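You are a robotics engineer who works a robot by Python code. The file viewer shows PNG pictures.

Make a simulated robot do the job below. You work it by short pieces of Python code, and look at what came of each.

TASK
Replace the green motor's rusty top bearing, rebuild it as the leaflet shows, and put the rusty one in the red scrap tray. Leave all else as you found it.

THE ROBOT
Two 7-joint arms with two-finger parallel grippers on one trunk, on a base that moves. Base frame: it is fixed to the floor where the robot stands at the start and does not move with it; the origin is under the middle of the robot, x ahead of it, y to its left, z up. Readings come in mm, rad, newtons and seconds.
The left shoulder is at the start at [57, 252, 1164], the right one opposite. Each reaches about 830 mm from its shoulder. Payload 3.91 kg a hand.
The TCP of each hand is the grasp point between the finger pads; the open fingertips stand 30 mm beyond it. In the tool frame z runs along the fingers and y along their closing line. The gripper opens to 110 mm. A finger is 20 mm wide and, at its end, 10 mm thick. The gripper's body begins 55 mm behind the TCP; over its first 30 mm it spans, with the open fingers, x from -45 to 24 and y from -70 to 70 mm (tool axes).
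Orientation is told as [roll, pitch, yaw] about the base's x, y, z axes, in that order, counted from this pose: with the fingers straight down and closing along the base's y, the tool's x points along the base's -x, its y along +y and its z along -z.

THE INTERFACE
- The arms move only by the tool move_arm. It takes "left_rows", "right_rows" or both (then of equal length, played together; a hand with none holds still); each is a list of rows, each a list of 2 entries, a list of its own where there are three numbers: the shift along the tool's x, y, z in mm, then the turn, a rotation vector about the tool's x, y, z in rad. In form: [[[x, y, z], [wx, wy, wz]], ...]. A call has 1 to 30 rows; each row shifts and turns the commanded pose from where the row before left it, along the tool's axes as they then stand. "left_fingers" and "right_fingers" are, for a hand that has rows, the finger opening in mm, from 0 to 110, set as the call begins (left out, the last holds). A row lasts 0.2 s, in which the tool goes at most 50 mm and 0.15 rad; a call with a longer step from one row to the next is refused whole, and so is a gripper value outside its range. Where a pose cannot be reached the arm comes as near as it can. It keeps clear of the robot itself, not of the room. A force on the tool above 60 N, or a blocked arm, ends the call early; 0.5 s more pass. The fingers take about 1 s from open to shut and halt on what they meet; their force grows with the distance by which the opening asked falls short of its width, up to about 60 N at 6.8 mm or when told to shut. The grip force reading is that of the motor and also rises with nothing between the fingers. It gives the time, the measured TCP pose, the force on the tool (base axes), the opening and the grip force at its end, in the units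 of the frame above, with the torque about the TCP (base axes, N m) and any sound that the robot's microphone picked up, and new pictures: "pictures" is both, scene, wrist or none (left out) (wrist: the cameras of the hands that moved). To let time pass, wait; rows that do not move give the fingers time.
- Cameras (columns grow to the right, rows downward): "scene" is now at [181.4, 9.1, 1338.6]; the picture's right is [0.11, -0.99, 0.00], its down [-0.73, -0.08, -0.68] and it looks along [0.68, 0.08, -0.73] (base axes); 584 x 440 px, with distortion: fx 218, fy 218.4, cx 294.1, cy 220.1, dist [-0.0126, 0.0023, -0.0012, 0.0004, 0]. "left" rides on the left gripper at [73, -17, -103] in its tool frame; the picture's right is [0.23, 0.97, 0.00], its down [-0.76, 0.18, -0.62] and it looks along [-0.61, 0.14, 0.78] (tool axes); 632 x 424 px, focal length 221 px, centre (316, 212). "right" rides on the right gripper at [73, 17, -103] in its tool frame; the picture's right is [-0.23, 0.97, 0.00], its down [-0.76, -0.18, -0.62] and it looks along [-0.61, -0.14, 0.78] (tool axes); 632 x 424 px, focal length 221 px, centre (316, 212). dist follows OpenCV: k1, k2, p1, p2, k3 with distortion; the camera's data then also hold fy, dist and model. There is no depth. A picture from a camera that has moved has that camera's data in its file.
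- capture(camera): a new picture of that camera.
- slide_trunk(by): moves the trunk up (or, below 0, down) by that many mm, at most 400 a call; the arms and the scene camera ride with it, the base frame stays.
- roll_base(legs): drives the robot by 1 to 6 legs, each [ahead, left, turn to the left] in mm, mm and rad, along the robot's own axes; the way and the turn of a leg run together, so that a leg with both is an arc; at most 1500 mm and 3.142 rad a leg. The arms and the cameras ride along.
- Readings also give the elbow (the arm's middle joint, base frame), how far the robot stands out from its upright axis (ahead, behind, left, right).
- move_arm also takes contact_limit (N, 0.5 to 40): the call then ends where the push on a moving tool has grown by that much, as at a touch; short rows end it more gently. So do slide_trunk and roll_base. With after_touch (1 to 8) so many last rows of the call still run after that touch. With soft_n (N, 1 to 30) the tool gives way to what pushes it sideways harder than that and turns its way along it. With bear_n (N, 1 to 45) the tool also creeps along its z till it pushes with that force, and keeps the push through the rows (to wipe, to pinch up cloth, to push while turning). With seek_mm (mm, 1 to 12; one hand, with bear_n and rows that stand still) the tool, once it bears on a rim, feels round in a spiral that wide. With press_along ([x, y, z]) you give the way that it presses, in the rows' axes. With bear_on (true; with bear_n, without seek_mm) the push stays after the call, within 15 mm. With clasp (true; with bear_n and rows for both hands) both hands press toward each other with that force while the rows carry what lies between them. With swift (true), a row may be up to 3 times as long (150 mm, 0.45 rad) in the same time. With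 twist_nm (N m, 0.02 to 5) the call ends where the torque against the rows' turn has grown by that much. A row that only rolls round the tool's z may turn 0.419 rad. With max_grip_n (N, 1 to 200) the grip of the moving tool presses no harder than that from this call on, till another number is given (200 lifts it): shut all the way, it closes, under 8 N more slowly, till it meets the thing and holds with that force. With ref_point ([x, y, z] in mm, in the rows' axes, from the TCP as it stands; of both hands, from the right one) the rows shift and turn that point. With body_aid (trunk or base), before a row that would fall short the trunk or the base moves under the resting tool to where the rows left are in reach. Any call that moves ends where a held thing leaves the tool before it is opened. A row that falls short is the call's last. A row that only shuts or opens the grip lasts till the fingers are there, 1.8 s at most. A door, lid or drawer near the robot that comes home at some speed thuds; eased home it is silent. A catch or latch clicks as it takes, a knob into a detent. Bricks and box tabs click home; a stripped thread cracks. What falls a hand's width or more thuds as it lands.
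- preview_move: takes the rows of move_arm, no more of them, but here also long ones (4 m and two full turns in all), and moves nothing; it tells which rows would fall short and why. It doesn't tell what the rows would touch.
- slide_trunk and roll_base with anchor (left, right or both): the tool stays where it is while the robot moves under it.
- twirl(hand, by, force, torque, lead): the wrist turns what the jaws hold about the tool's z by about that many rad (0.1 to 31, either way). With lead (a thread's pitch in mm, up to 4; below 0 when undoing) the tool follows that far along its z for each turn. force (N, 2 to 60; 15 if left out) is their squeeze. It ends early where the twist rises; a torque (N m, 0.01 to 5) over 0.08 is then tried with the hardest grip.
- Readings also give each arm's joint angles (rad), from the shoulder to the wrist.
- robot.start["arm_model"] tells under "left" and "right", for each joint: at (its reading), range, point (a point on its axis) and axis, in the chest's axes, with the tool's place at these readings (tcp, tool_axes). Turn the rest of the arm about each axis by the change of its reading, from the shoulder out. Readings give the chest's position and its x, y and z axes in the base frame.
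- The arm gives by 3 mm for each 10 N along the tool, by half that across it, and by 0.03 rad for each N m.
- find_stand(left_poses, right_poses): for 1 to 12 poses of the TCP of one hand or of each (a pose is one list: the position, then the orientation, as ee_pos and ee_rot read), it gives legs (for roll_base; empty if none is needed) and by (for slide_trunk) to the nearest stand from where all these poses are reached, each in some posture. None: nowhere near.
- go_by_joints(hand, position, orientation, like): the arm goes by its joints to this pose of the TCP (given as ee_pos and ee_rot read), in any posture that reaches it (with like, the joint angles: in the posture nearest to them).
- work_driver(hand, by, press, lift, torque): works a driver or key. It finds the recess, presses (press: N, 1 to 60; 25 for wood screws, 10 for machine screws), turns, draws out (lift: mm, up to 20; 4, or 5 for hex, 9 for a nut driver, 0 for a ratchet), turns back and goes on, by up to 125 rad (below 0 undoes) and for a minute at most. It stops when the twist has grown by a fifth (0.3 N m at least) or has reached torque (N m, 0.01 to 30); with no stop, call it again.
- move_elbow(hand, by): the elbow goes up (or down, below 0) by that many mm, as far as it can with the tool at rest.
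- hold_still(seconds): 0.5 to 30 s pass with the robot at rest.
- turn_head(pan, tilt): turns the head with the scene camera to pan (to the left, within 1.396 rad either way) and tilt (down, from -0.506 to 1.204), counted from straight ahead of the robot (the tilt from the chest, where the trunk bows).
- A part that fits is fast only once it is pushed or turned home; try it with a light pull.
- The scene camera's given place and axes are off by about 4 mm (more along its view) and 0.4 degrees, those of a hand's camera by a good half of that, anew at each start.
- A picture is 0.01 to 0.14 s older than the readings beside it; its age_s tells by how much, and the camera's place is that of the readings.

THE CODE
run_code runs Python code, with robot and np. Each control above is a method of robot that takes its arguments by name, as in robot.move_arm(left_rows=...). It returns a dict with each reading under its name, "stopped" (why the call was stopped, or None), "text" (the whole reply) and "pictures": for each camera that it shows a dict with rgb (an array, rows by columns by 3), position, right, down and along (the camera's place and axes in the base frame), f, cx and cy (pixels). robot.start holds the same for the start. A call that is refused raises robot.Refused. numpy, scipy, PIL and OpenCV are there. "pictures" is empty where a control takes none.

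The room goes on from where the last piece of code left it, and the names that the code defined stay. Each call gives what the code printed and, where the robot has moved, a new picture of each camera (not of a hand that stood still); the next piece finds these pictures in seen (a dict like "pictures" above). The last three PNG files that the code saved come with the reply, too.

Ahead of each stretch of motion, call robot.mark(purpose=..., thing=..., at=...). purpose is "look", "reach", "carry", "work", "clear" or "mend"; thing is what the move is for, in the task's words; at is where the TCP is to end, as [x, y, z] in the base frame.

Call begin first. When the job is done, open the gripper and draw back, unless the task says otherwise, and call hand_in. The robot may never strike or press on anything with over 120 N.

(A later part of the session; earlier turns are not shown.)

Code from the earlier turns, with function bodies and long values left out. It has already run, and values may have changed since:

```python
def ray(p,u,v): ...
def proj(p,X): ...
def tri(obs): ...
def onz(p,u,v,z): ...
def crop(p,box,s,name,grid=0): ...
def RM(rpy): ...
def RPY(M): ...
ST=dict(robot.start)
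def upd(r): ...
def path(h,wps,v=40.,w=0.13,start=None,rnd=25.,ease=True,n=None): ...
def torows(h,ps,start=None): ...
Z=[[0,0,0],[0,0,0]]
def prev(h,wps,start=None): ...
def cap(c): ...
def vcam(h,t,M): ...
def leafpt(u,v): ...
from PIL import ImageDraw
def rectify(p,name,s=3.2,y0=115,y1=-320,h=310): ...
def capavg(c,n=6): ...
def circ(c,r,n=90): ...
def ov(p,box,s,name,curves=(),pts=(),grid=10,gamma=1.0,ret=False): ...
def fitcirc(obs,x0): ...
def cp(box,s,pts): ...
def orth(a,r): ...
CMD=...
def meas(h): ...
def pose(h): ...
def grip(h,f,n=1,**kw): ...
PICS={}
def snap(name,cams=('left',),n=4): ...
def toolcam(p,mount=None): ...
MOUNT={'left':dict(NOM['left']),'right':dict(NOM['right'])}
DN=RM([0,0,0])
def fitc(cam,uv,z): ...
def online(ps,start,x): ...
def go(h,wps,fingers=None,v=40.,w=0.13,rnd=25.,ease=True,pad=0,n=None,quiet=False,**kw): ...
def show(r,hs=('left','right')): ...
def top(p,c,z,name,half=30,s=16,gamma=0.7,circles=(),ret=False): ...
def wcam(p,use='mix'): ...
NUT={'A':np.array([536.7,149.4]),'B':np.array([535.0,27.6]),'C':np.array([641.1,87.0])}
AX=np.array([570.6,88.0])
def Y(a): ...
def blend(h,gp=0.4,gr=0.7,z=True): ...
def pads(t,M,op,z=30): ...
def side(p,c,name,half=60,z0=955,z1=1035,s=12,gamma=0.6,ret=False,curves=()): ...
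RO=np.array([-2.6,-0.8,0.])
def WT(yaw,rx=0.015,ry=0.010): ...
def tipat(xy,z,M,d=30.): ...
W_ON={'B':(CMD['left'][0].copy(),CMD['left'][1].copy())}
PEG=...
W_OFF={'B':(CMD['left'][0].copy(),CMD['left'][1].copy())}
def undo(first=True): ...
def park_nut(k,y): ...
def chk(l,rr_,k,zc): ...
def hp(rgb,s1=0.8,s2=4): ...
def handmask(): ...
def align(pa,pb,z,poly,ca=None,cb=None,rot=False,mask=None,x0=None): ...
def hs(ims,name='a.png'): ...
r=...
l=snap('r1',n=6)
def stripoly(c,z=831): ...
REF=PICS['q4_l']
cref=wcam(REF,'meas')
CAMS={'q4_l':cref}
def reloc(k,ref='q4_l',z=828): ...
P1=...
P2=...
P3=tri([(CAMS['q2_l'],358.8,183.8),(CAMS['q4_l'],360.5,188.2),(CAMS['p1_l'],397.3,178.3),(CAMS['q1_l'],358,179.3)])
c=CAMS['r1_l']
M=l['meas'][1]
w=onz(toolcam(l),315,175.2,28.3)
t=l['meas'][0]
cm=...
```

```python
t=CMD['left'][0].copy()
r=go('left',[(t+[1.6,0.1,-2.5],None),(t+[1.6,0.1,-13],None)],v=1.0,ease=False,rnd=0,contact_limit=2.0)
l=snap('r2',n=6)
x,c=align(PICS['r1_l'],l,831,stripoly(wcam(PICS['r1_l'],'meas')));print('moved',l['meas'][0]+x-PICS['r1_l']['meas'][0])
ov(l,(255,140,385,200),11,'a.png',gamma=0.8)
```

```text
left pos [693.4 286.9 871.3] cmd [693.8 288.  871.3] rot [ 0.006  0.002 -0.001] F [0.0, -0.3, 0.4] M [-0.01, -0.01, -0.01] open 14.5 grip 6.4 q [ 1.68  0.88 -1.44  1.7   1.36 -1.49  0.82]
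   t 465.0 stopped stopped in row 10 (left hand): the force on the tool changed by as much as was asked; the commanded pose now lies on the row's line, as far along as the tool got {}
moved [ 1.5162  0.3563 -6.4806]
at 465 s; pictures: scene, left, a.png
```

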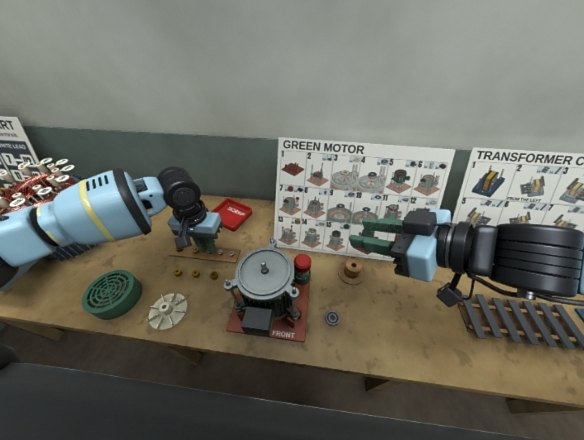

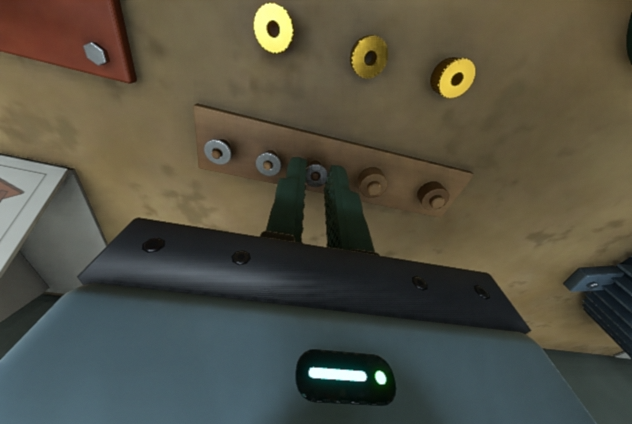

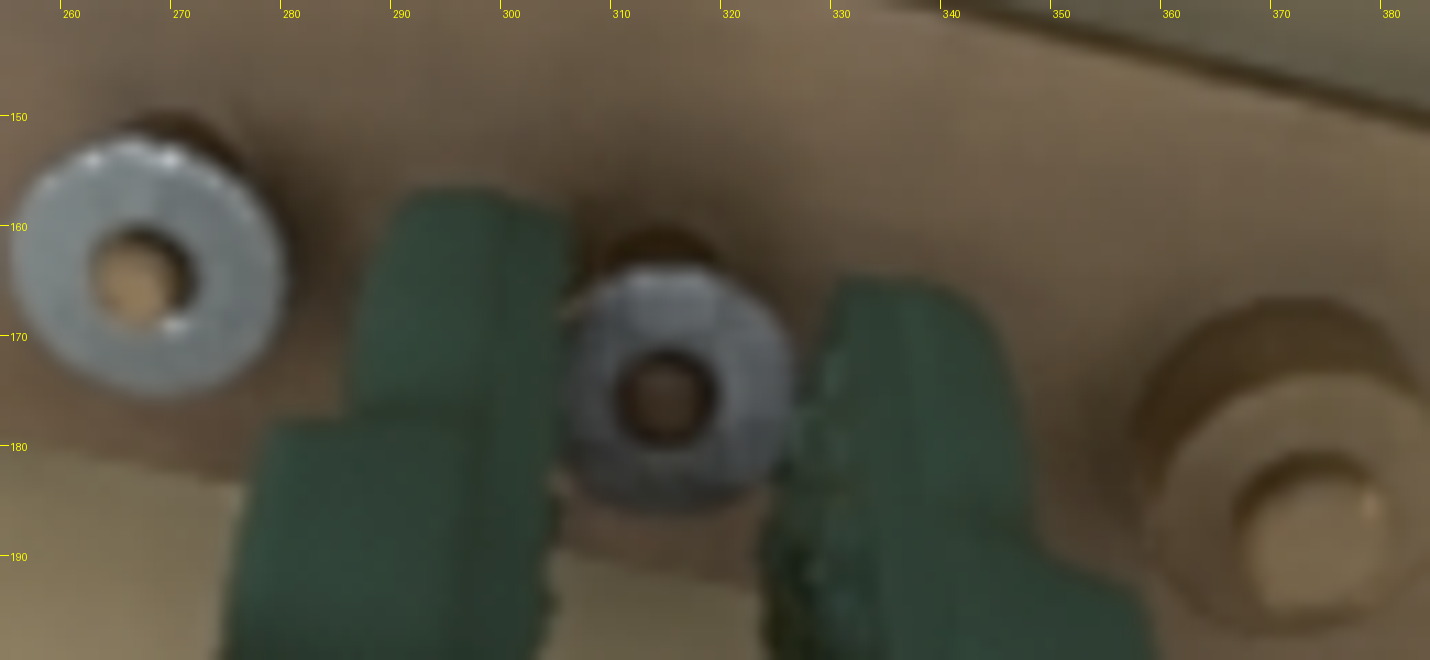

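```python
t=CMD['left'][0].copy()
r=go('left',[(t+[0.9,0,-0.3],None),(t+[0.9,0,-6.5],None)],v=0.9,ease=False,rnd=0,contact_limit=2.0)
l=snap('r3',n=6)
x,c=align(PICS['r2_l'],l,831,stripoly(wcam(PICS['r2_l'],'meas')));print('moved',l['meas'][0]+x-PICS['r2_l']['meas'][0])
ov(l,(255,140,385,200),11,'a.png',gamma=0.8)
```

```text
left pos [693.7 289.  866.4] cmd [694.7 288.  866.4] rot [ 0.006  0.002 -0.001] F [-0.1, 0.2, -0.5] M [-0.02, 0.01, -0.01] open 14.5 grip 6.5 q [ 1.67  0.88 -1.44  1.7   1.35 -1.48  0.82]
   t 466.8 stopped stopped in row 6 (left hand): the force on the tool changed by as much as was asked; the commanded pose now lies on the row's line, as far along as the tool got {}
moved [ 0.4068 -0.0585 -3.5533]
at 467 s; pictures: scene, left, a.png
```

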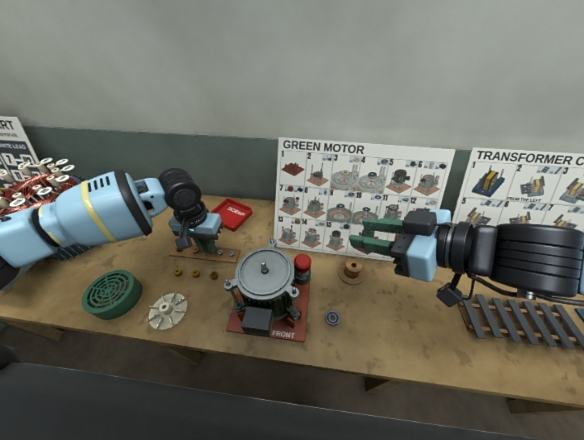

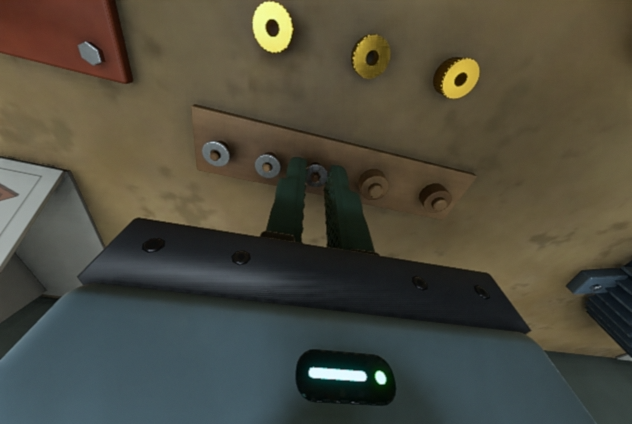

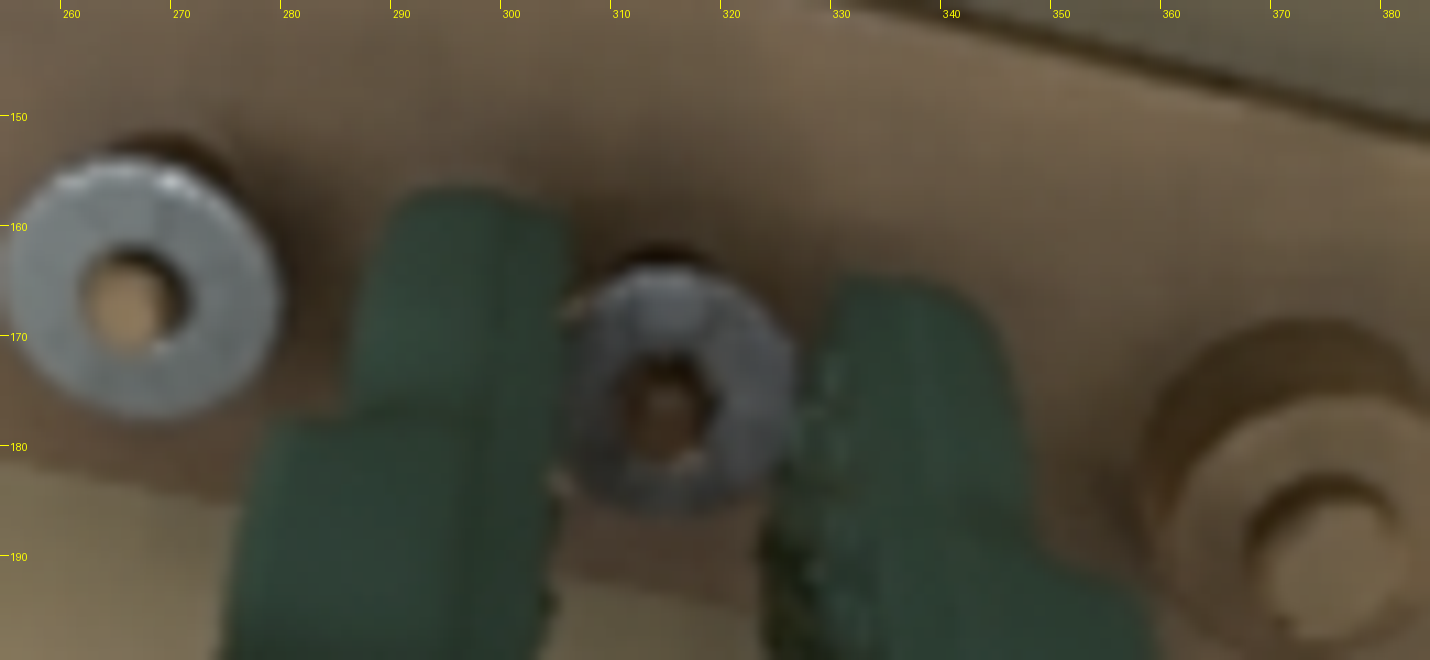

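```python
W_OFF['A']=(CMD['left'][0].copy(),CMD['left'][1].copy())
c=wcam(PICS['a10_l'])
im=top(c,(660,450),820,None,half=260,s=2.2,ret=True);d=ImageDraw.Draw(im)
def P2(x,y,c0=(660,450),half=260,s=2.2): return ((half-(y-c0[1]))*s,(half-(x-c0[0]))*s)
def cc(x,y,r):
    u,v=P2(x,y);d.ellipse([u-r*2.2,v-r*2.2,u+r*2.2,v+r*2.2],outline=(255,0,255))
sx,sy=685,485
cc(sx,sy,57)
for k in NUT: cc(*(NUT[k]-AX+[sx,sy]),9)
im.save('a.png')
```

```text
at 467 s; pictures: a.png
```

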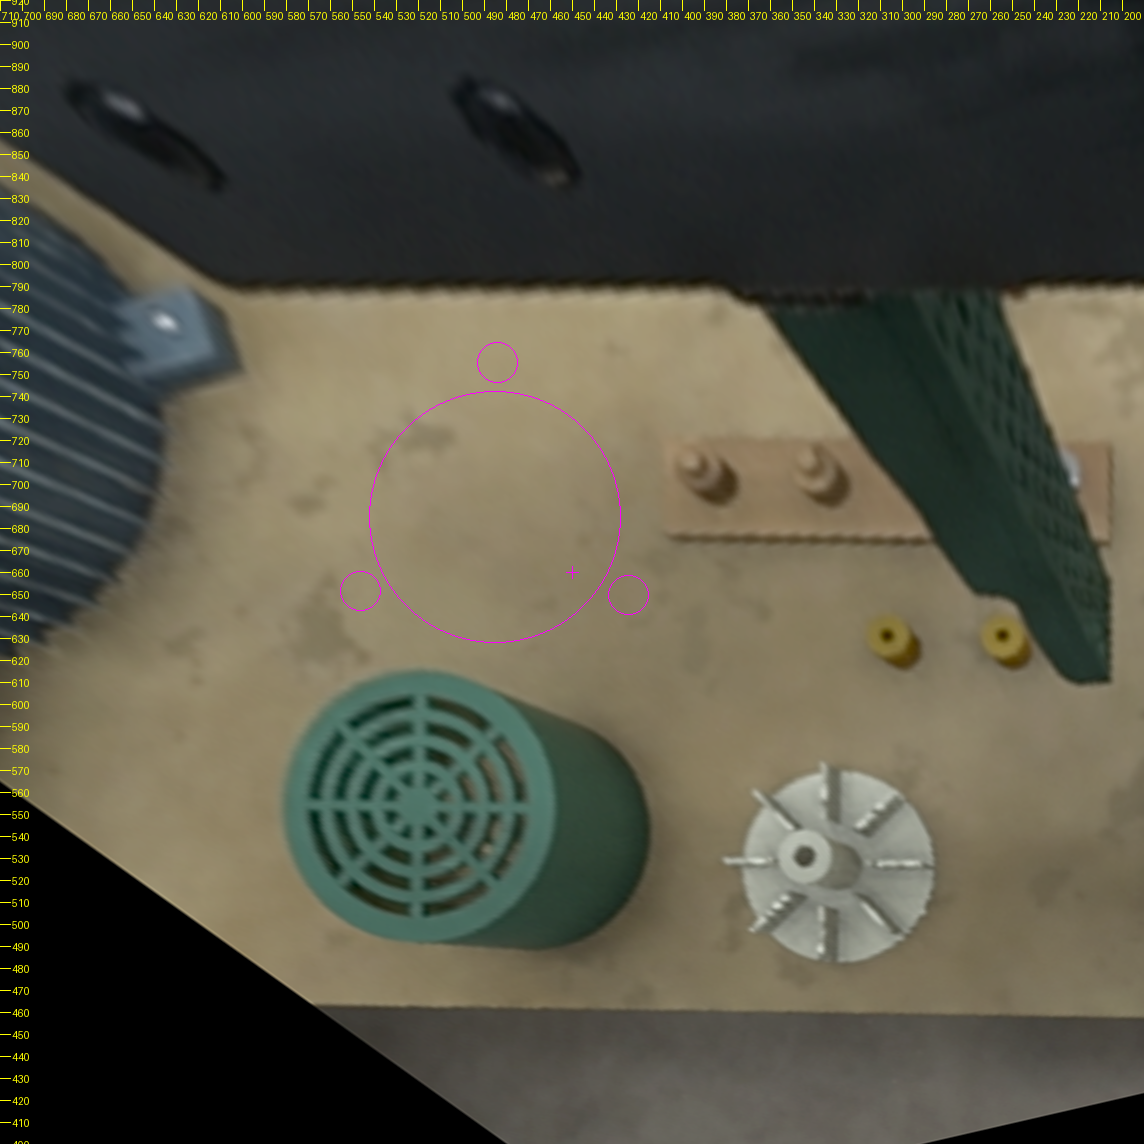

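```python
robot.mark(purpose='clear',thing="front left washer",at=[694,288,895])
r=grip('left',24)
t=CMD['left'][0].copy()
r=go('left',[(t+[0,0,25],None)],v=12,ease=False,quiet=True)
l=snap('r4',n=4)
ov(l,(215,115,385,190),8,'b.png',gamma=0.8)
CMD['left']=(CMD['left'][0]+[-1.0,0.3,0],RM([0.003,0.001,-0.001]))
robot.mark(purpose='reach',thing="green motor's top end shield",at=[570.6,88,1003])
r=go('left',[((685,280,990),None),((620,190,1062),DN),((*AX,1060),DN),((*AX,1016),None)],v=42,rnd=22,fingers=108)
l,rr_=snap('s0',('left','right'),6)
t,M=CMD['left']
side(rr_,AX+RO[:2],'a.png',curves=pads(t+RO,M,ST['left_opening']))
ov(toolcam(l),(200,70,430,255),6,'c.png',gamma=0.8,curves=[circ((0,0,43),50),circ((0,0,43),57)],pts=[(0,0,12)])
```

```text
left pos [693.7 289.  866.4] cmd [694.7 288.  866.4] rot [ 0.006  0.002 -0.001] F [0.2, -0.6, -0.4] M [0.01, 0.01, 0.0] open 23.5 grip 0.1 q [ 1.67  0.88 -1.44  1.7   1.35 -1.48  0.82]
   t 467.3 stopped None {'left_mean force': [-0.02, -0.01, -0.5], 'right_mean force': [0.06, -0.06, 0.31]}
left pos [ 570.6   86.7 1017. ] cmd [ 570.6   88.  1016. ] rot [ 0.001 -0.003  0.   ] F [0.5, 0.9, 0.5] M [-0.03, -0.01, 0.01] open 108.0 grip 0.0 q [ 2.    0.52 -1.42  2.09  1.64 -1.7   1.58]
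   t 471.0 stopped None {}
at 471 s; pictures: scene, left, b.png, a.png, c.png
```

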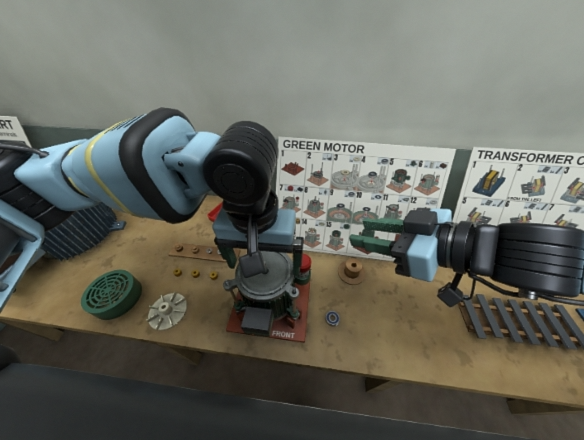

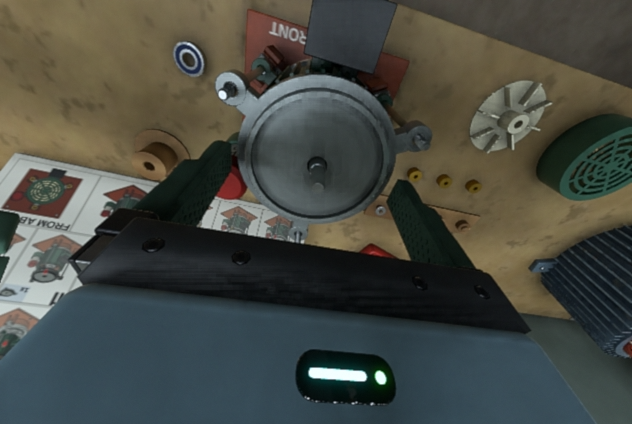

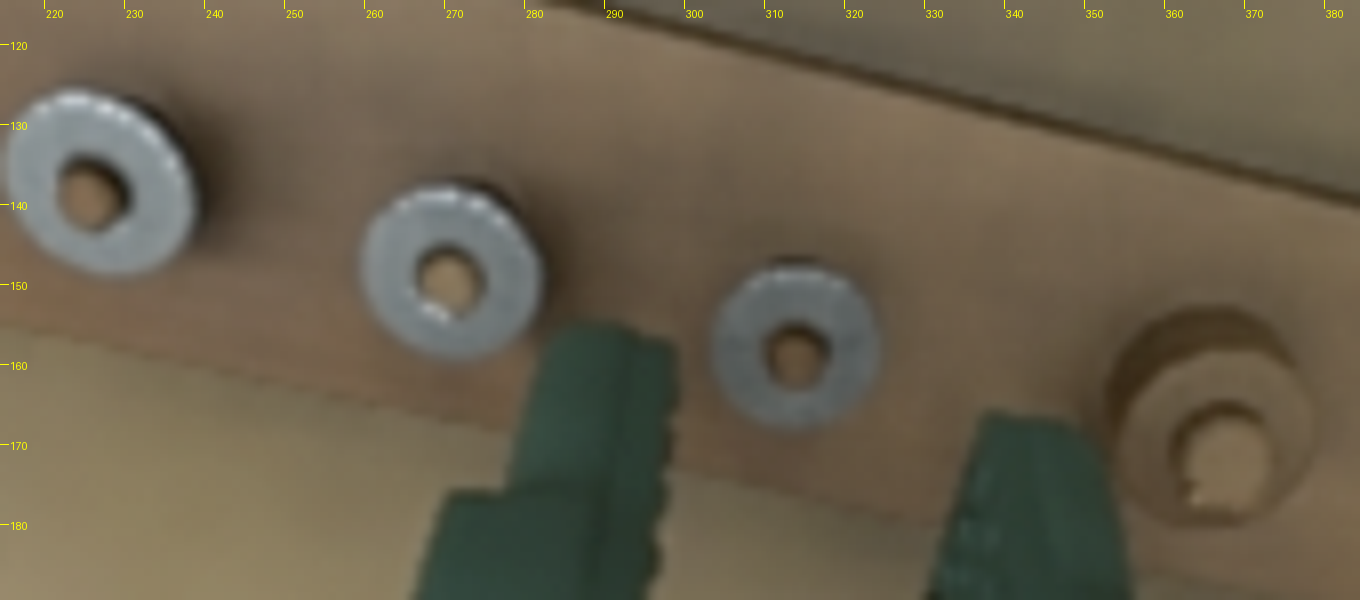

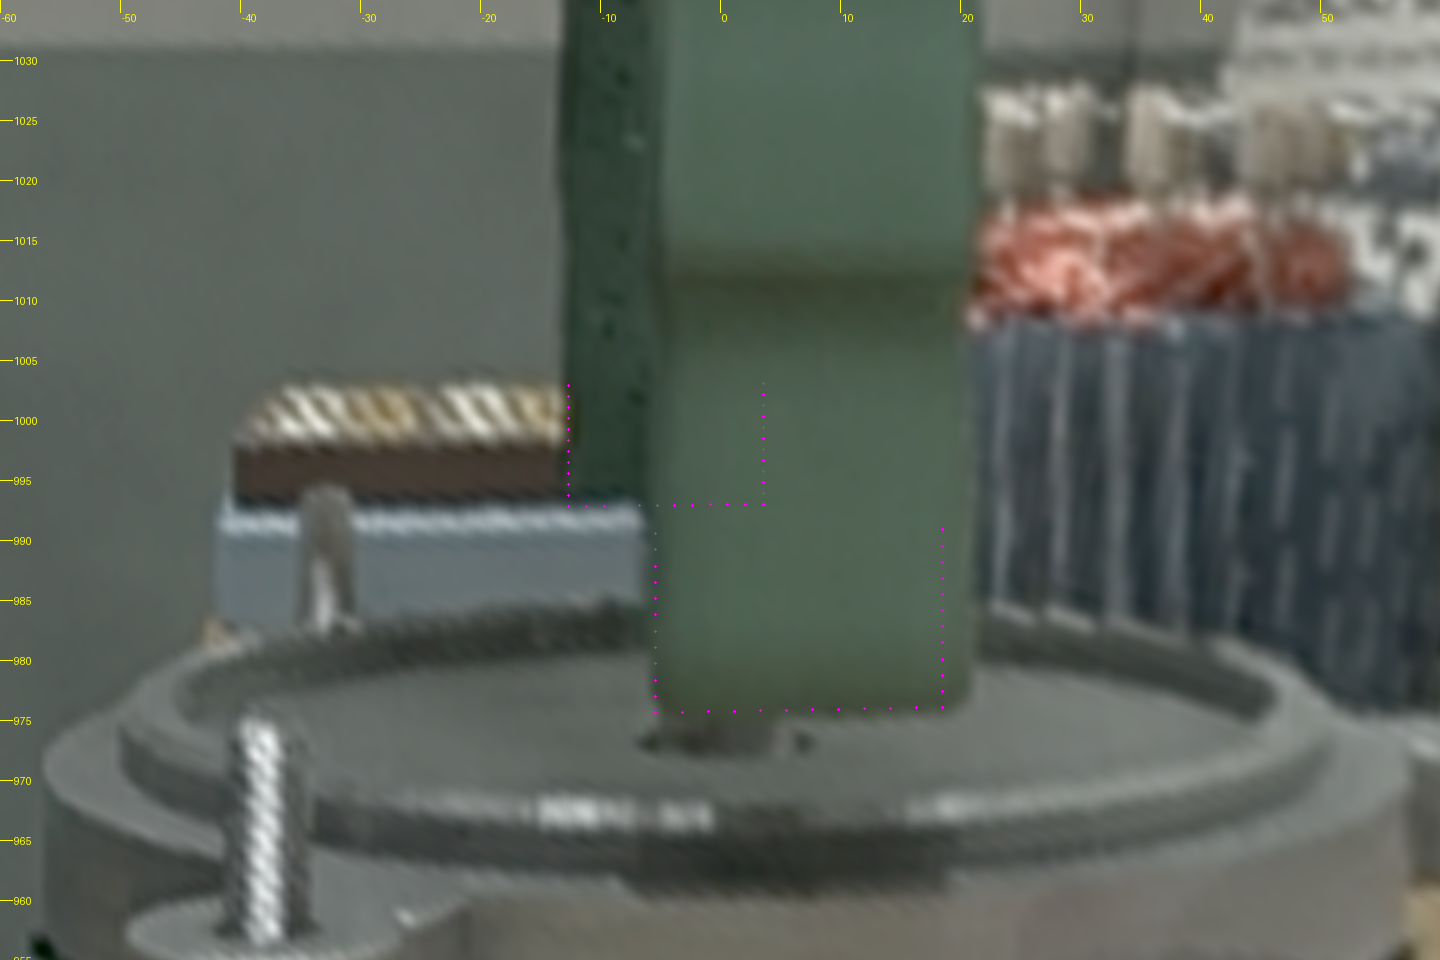

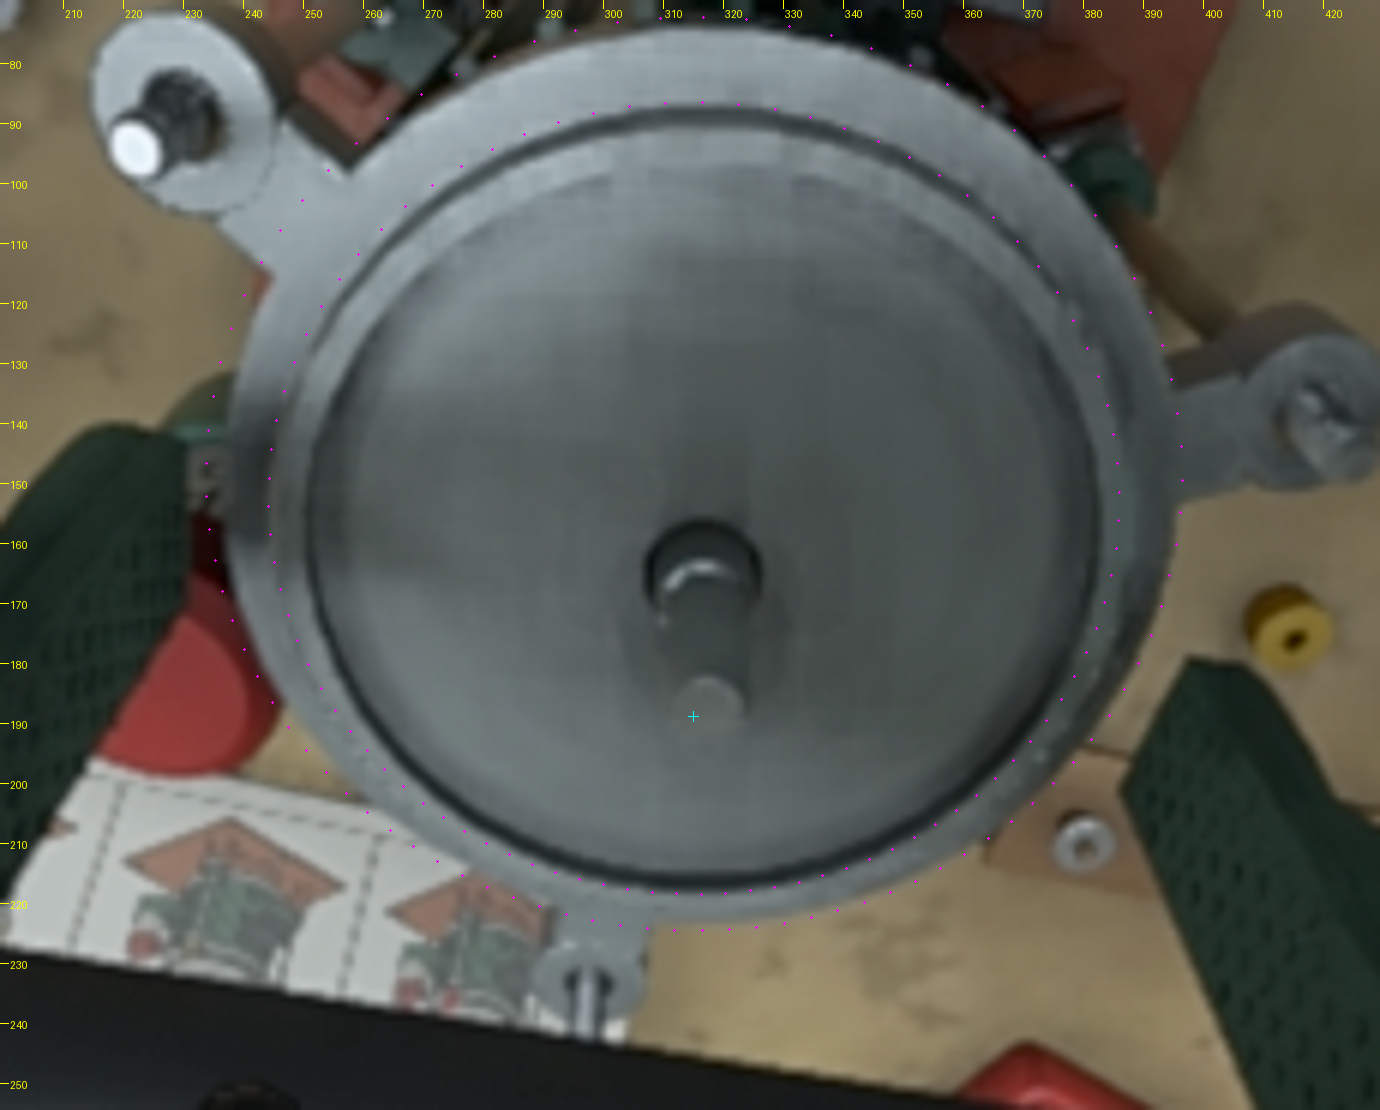

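```python
CMD['left']=(CMD['left'][0]+[0,-1.05,0],RM([0.0005,-0.001,0]))
r=go('left',[((*AX,1010),DN),((*AX,1004.3),DN)],v=3,rnd=0,fingers=104.5,contact_limit=4)
keep=CMD['left']
r=upd(robot.move_arm(left_rows=[Z]*4,bear_n=3,bear_on=True));show(r,('left',))
r=upd(robot.move_arm(left_rows=[Z],left_fingers=0,max_grip_n=45,bear_n=3));show(r,('left',))
CMD['left']=(np.array([*keep[0][:2],1003.2]),keep[1])
l,rr_=snap('s1',('left','right'),6)
t,M=CMD['left']
side(rr_,AX+RO[:2],'a.png',z0=945,z1=1015,curves=pads(t+RO,M,ST['left_opening']))
```

```text
left pos [ 567.9   88.8 1005.4] cmd [ 570.6   88.  1004.3] rot [ 0.001 -0.001  0.   ] F [0.6, 0.0, -0.1] M [0.03, 0.01, -0.01] open 103.8 grip 0.1 q [ 1.98  0.52 -1.43  2.1   1.62 -1.69  1.58]
   t 472.3 stopped None {}
left pos [ 570.6   86.9 1004. ] cmd [ 570.6   88.  1004.3] rot [-0.001 -0.003  0.   ] F [0.3, -0.4, 5.2] M [-0.01, 0.05, 0.0] open 104.1 grip 0.1 q [ 1.97  0.53 -1.44  2.1   1.61 -1.69  1.57]
   t 473.3 stopped None {'left_mean force': [0.25, 0.19, 1.71], 'left_still pressing with': 3, 'right_mean force': [0.23, -0.26, 0.03]}
left pos [ 570.7   86.8 1004.1] cmd [ 570.6   88.  1004.3] rot [-0.001 -0.003  0.   ] F [0.3, -0.9, 3.1] M [-0.18, -0.04, 0.0] open 99.3 grip 41.7 q [ 1.97  0.52 -1.43  2.1   1.61 -1.69  1.58]
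   t 474.3 stopped None {}
at 474 s; pictures: scene, left, a.png
```

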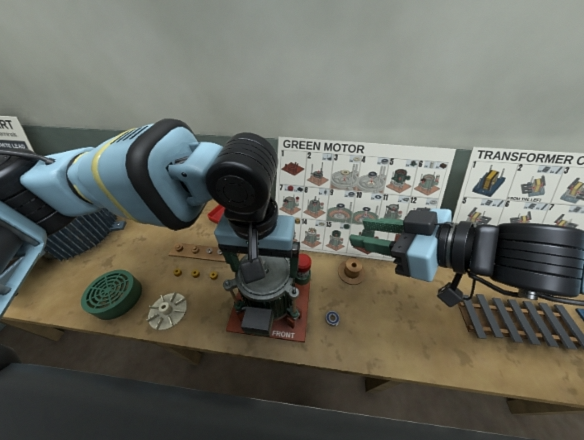

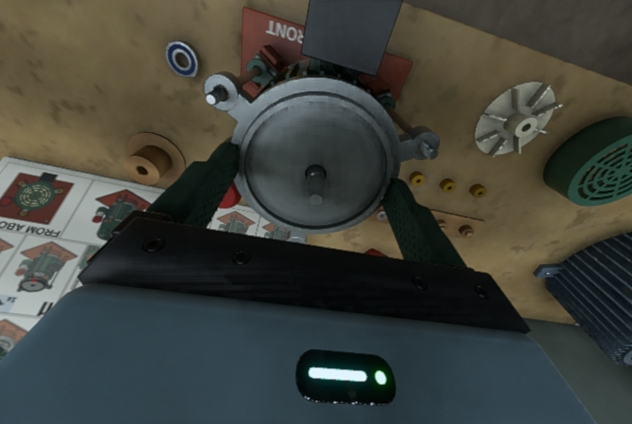

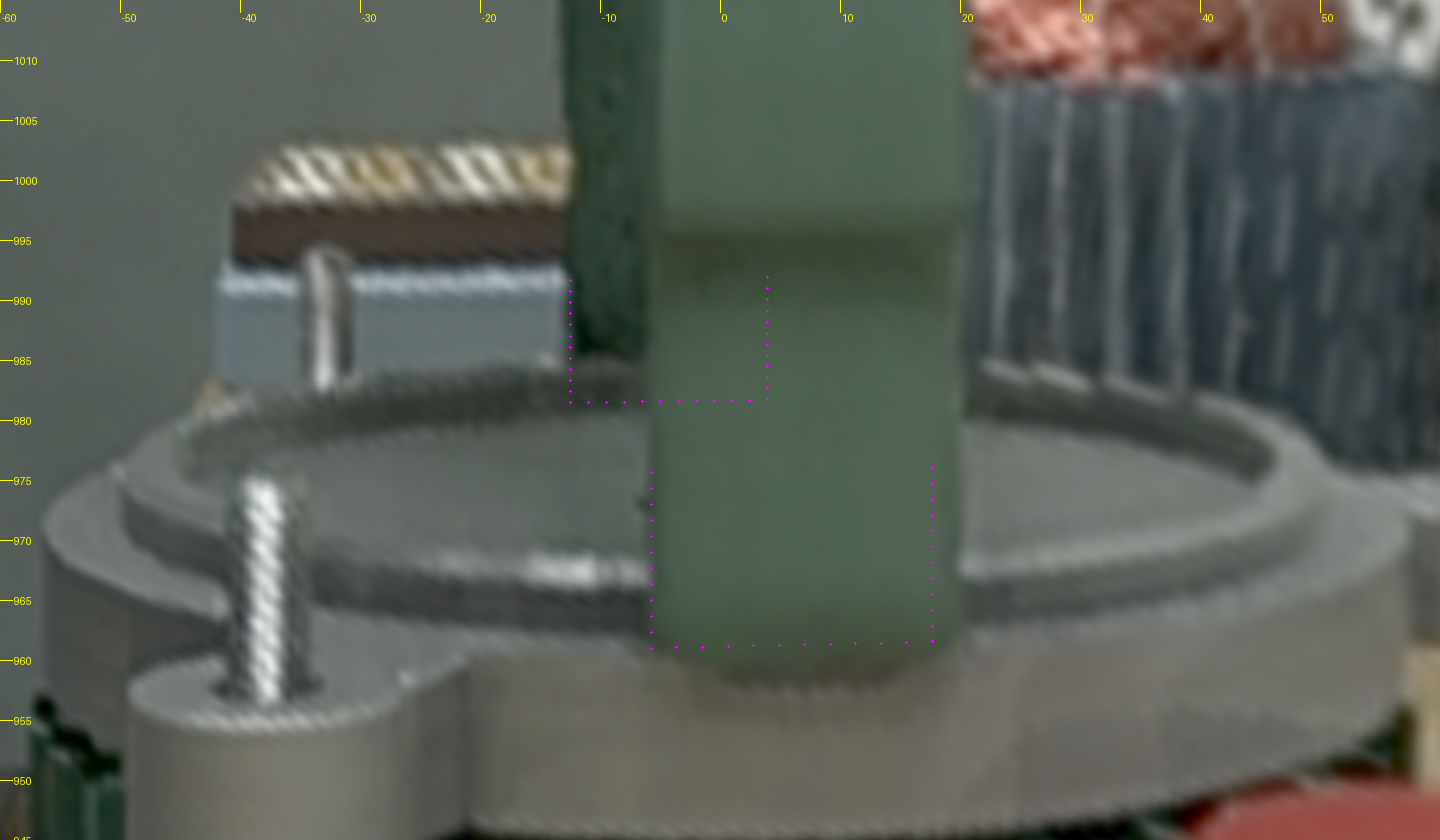

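```python
SH_ON=(CMD['left'][0].copy(),CMD['left'][1].copy())
robot.mark(purpose='work',thing="green motor's top end shield",at=[570.6,88,1060])
r=go('left',[((*AX,1021),DN)],v=2.5,ease=False,contact_limit=30)
l,rr_=snap('s2',('left','right'),6)
side(rr_,AX+RO[:2],'a.png',z0=935,z1=1015)
```

```text
left pos [ 571.2   87.9 1022.2] cmd [ 570.6   88.  1021. ] rot [-0.001 -0.003  0.   ] F [0.3, 0.2, -1.5] M [0.01, 0.0, 0.0] open 99.3 grip 41.1 q [ 2.    0.52 -1.41  2.09  1.65 -1.71  1.58]
   t 476.2 stopped None {}
at 476 s; pictures: scene, left, a.png
```

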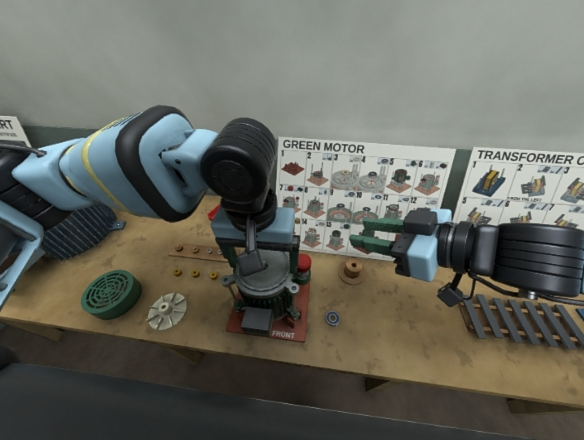

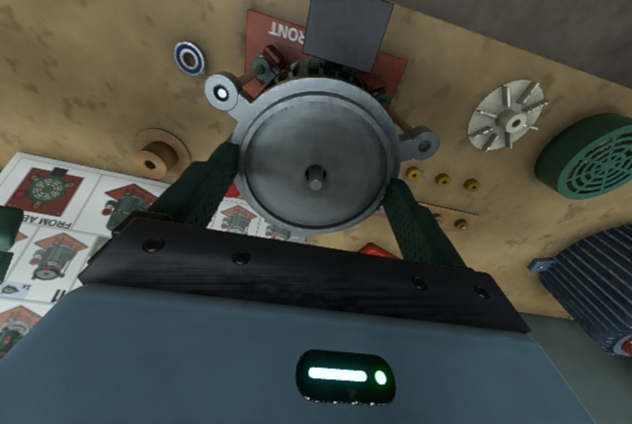

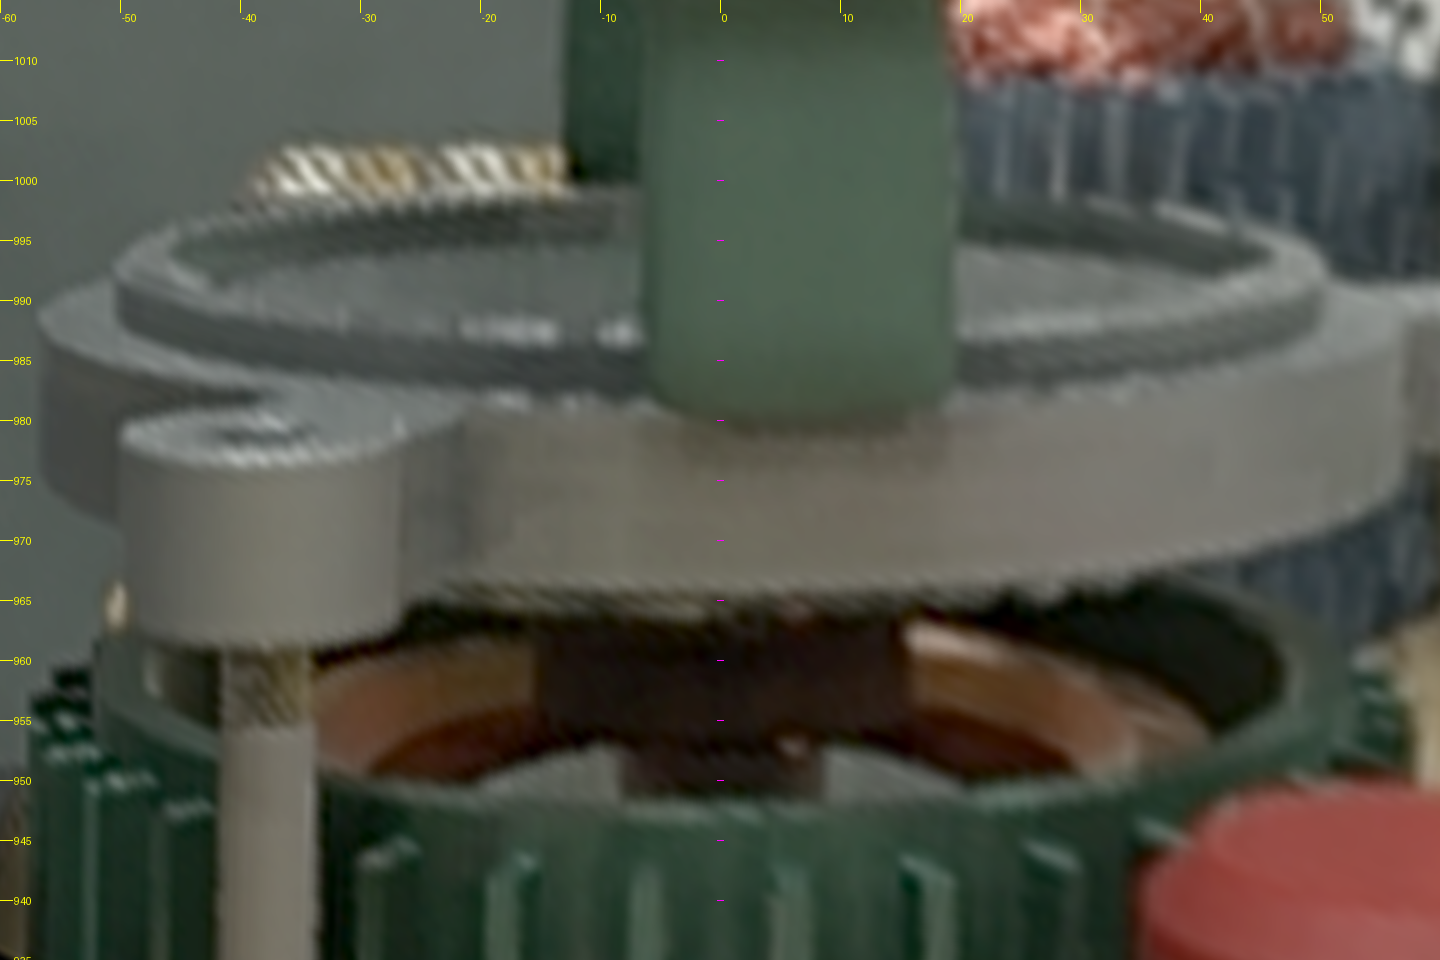

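```python
robot.mark(purpose='carry',thing="green motor's top end shield",at=[685,495,865])
r=go('left',[((*AX,1062),DN)],v=5,ease=False,contact_limit=8)
l,rr_=snap('s3',('left','right'),6)
side(rr_,AX+RO[:2],'a.png',z0=940,z1=1040,s=11)
if not r['stopped']:
    r=go('left',[((*AX,1082),DN),((620,280,1075),DN),((685,495,975),DN),((685,495,884),DN)],v=36,rnd=22)
    r=go('left',[((685,495,856),DN)],v=2.5,ease=False,contact_limit=3.5)
SH_OFF=CMD['left'][0].copy()
l,rr_,s_=snap('s4',('left','right','scene'),8)
side(rr_,AX+RO[:2],'b.png',half=30,z0=945,z1=1010,s=18)
ov(s_,(225,228,315,318),12,'c.png')
```

```text
left pos [ 570.7   89.2 1062.3] cmd [ 570.6   88.  1062. ] rot [-0.001 -0.003  0.   ] F [-0.2, -0.4, -0.9] M [-0.01, 0.03, -0.04] open 99.3 grip 41.0 q [ 2.06  0.51 -1.35  2.06  1.74 -1.77  1.58]
   t 478.4 stopped None {}
left pos [683.8 493.3 881.9] cmd [685. 495. 884.] rot [-0.003  0.002  0.   ] F [-1.1, 0.0, -2.2] M [0.01, -0.01, -0.01] open 99.3 grip 41.0 q [ 1.75  1.2  -1.49  1.48  1.5  -1.41  0.28]
   t 482.3 stopped None {}
left pos [684.6 495.1 867. ] cmd [685. 495. 867.] rot [-0.003  0.002  0.   ] F [0.0, 0.2, -1.6] M [-0.01, 0.0, 0.05] open 99.3 grip 41.3 q [ 1.72  1.18 -1.5   1.46  1.49 -1.38  0.28]
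   t 484.6 stopped stopped in row 9 (left hand): the force on the tool changed by as much as was asked; the commanded pose now lies on the row's line, as far along as the tool got {}
at 485 s; pictures: scene, left, a.png, b.png, c.png
```

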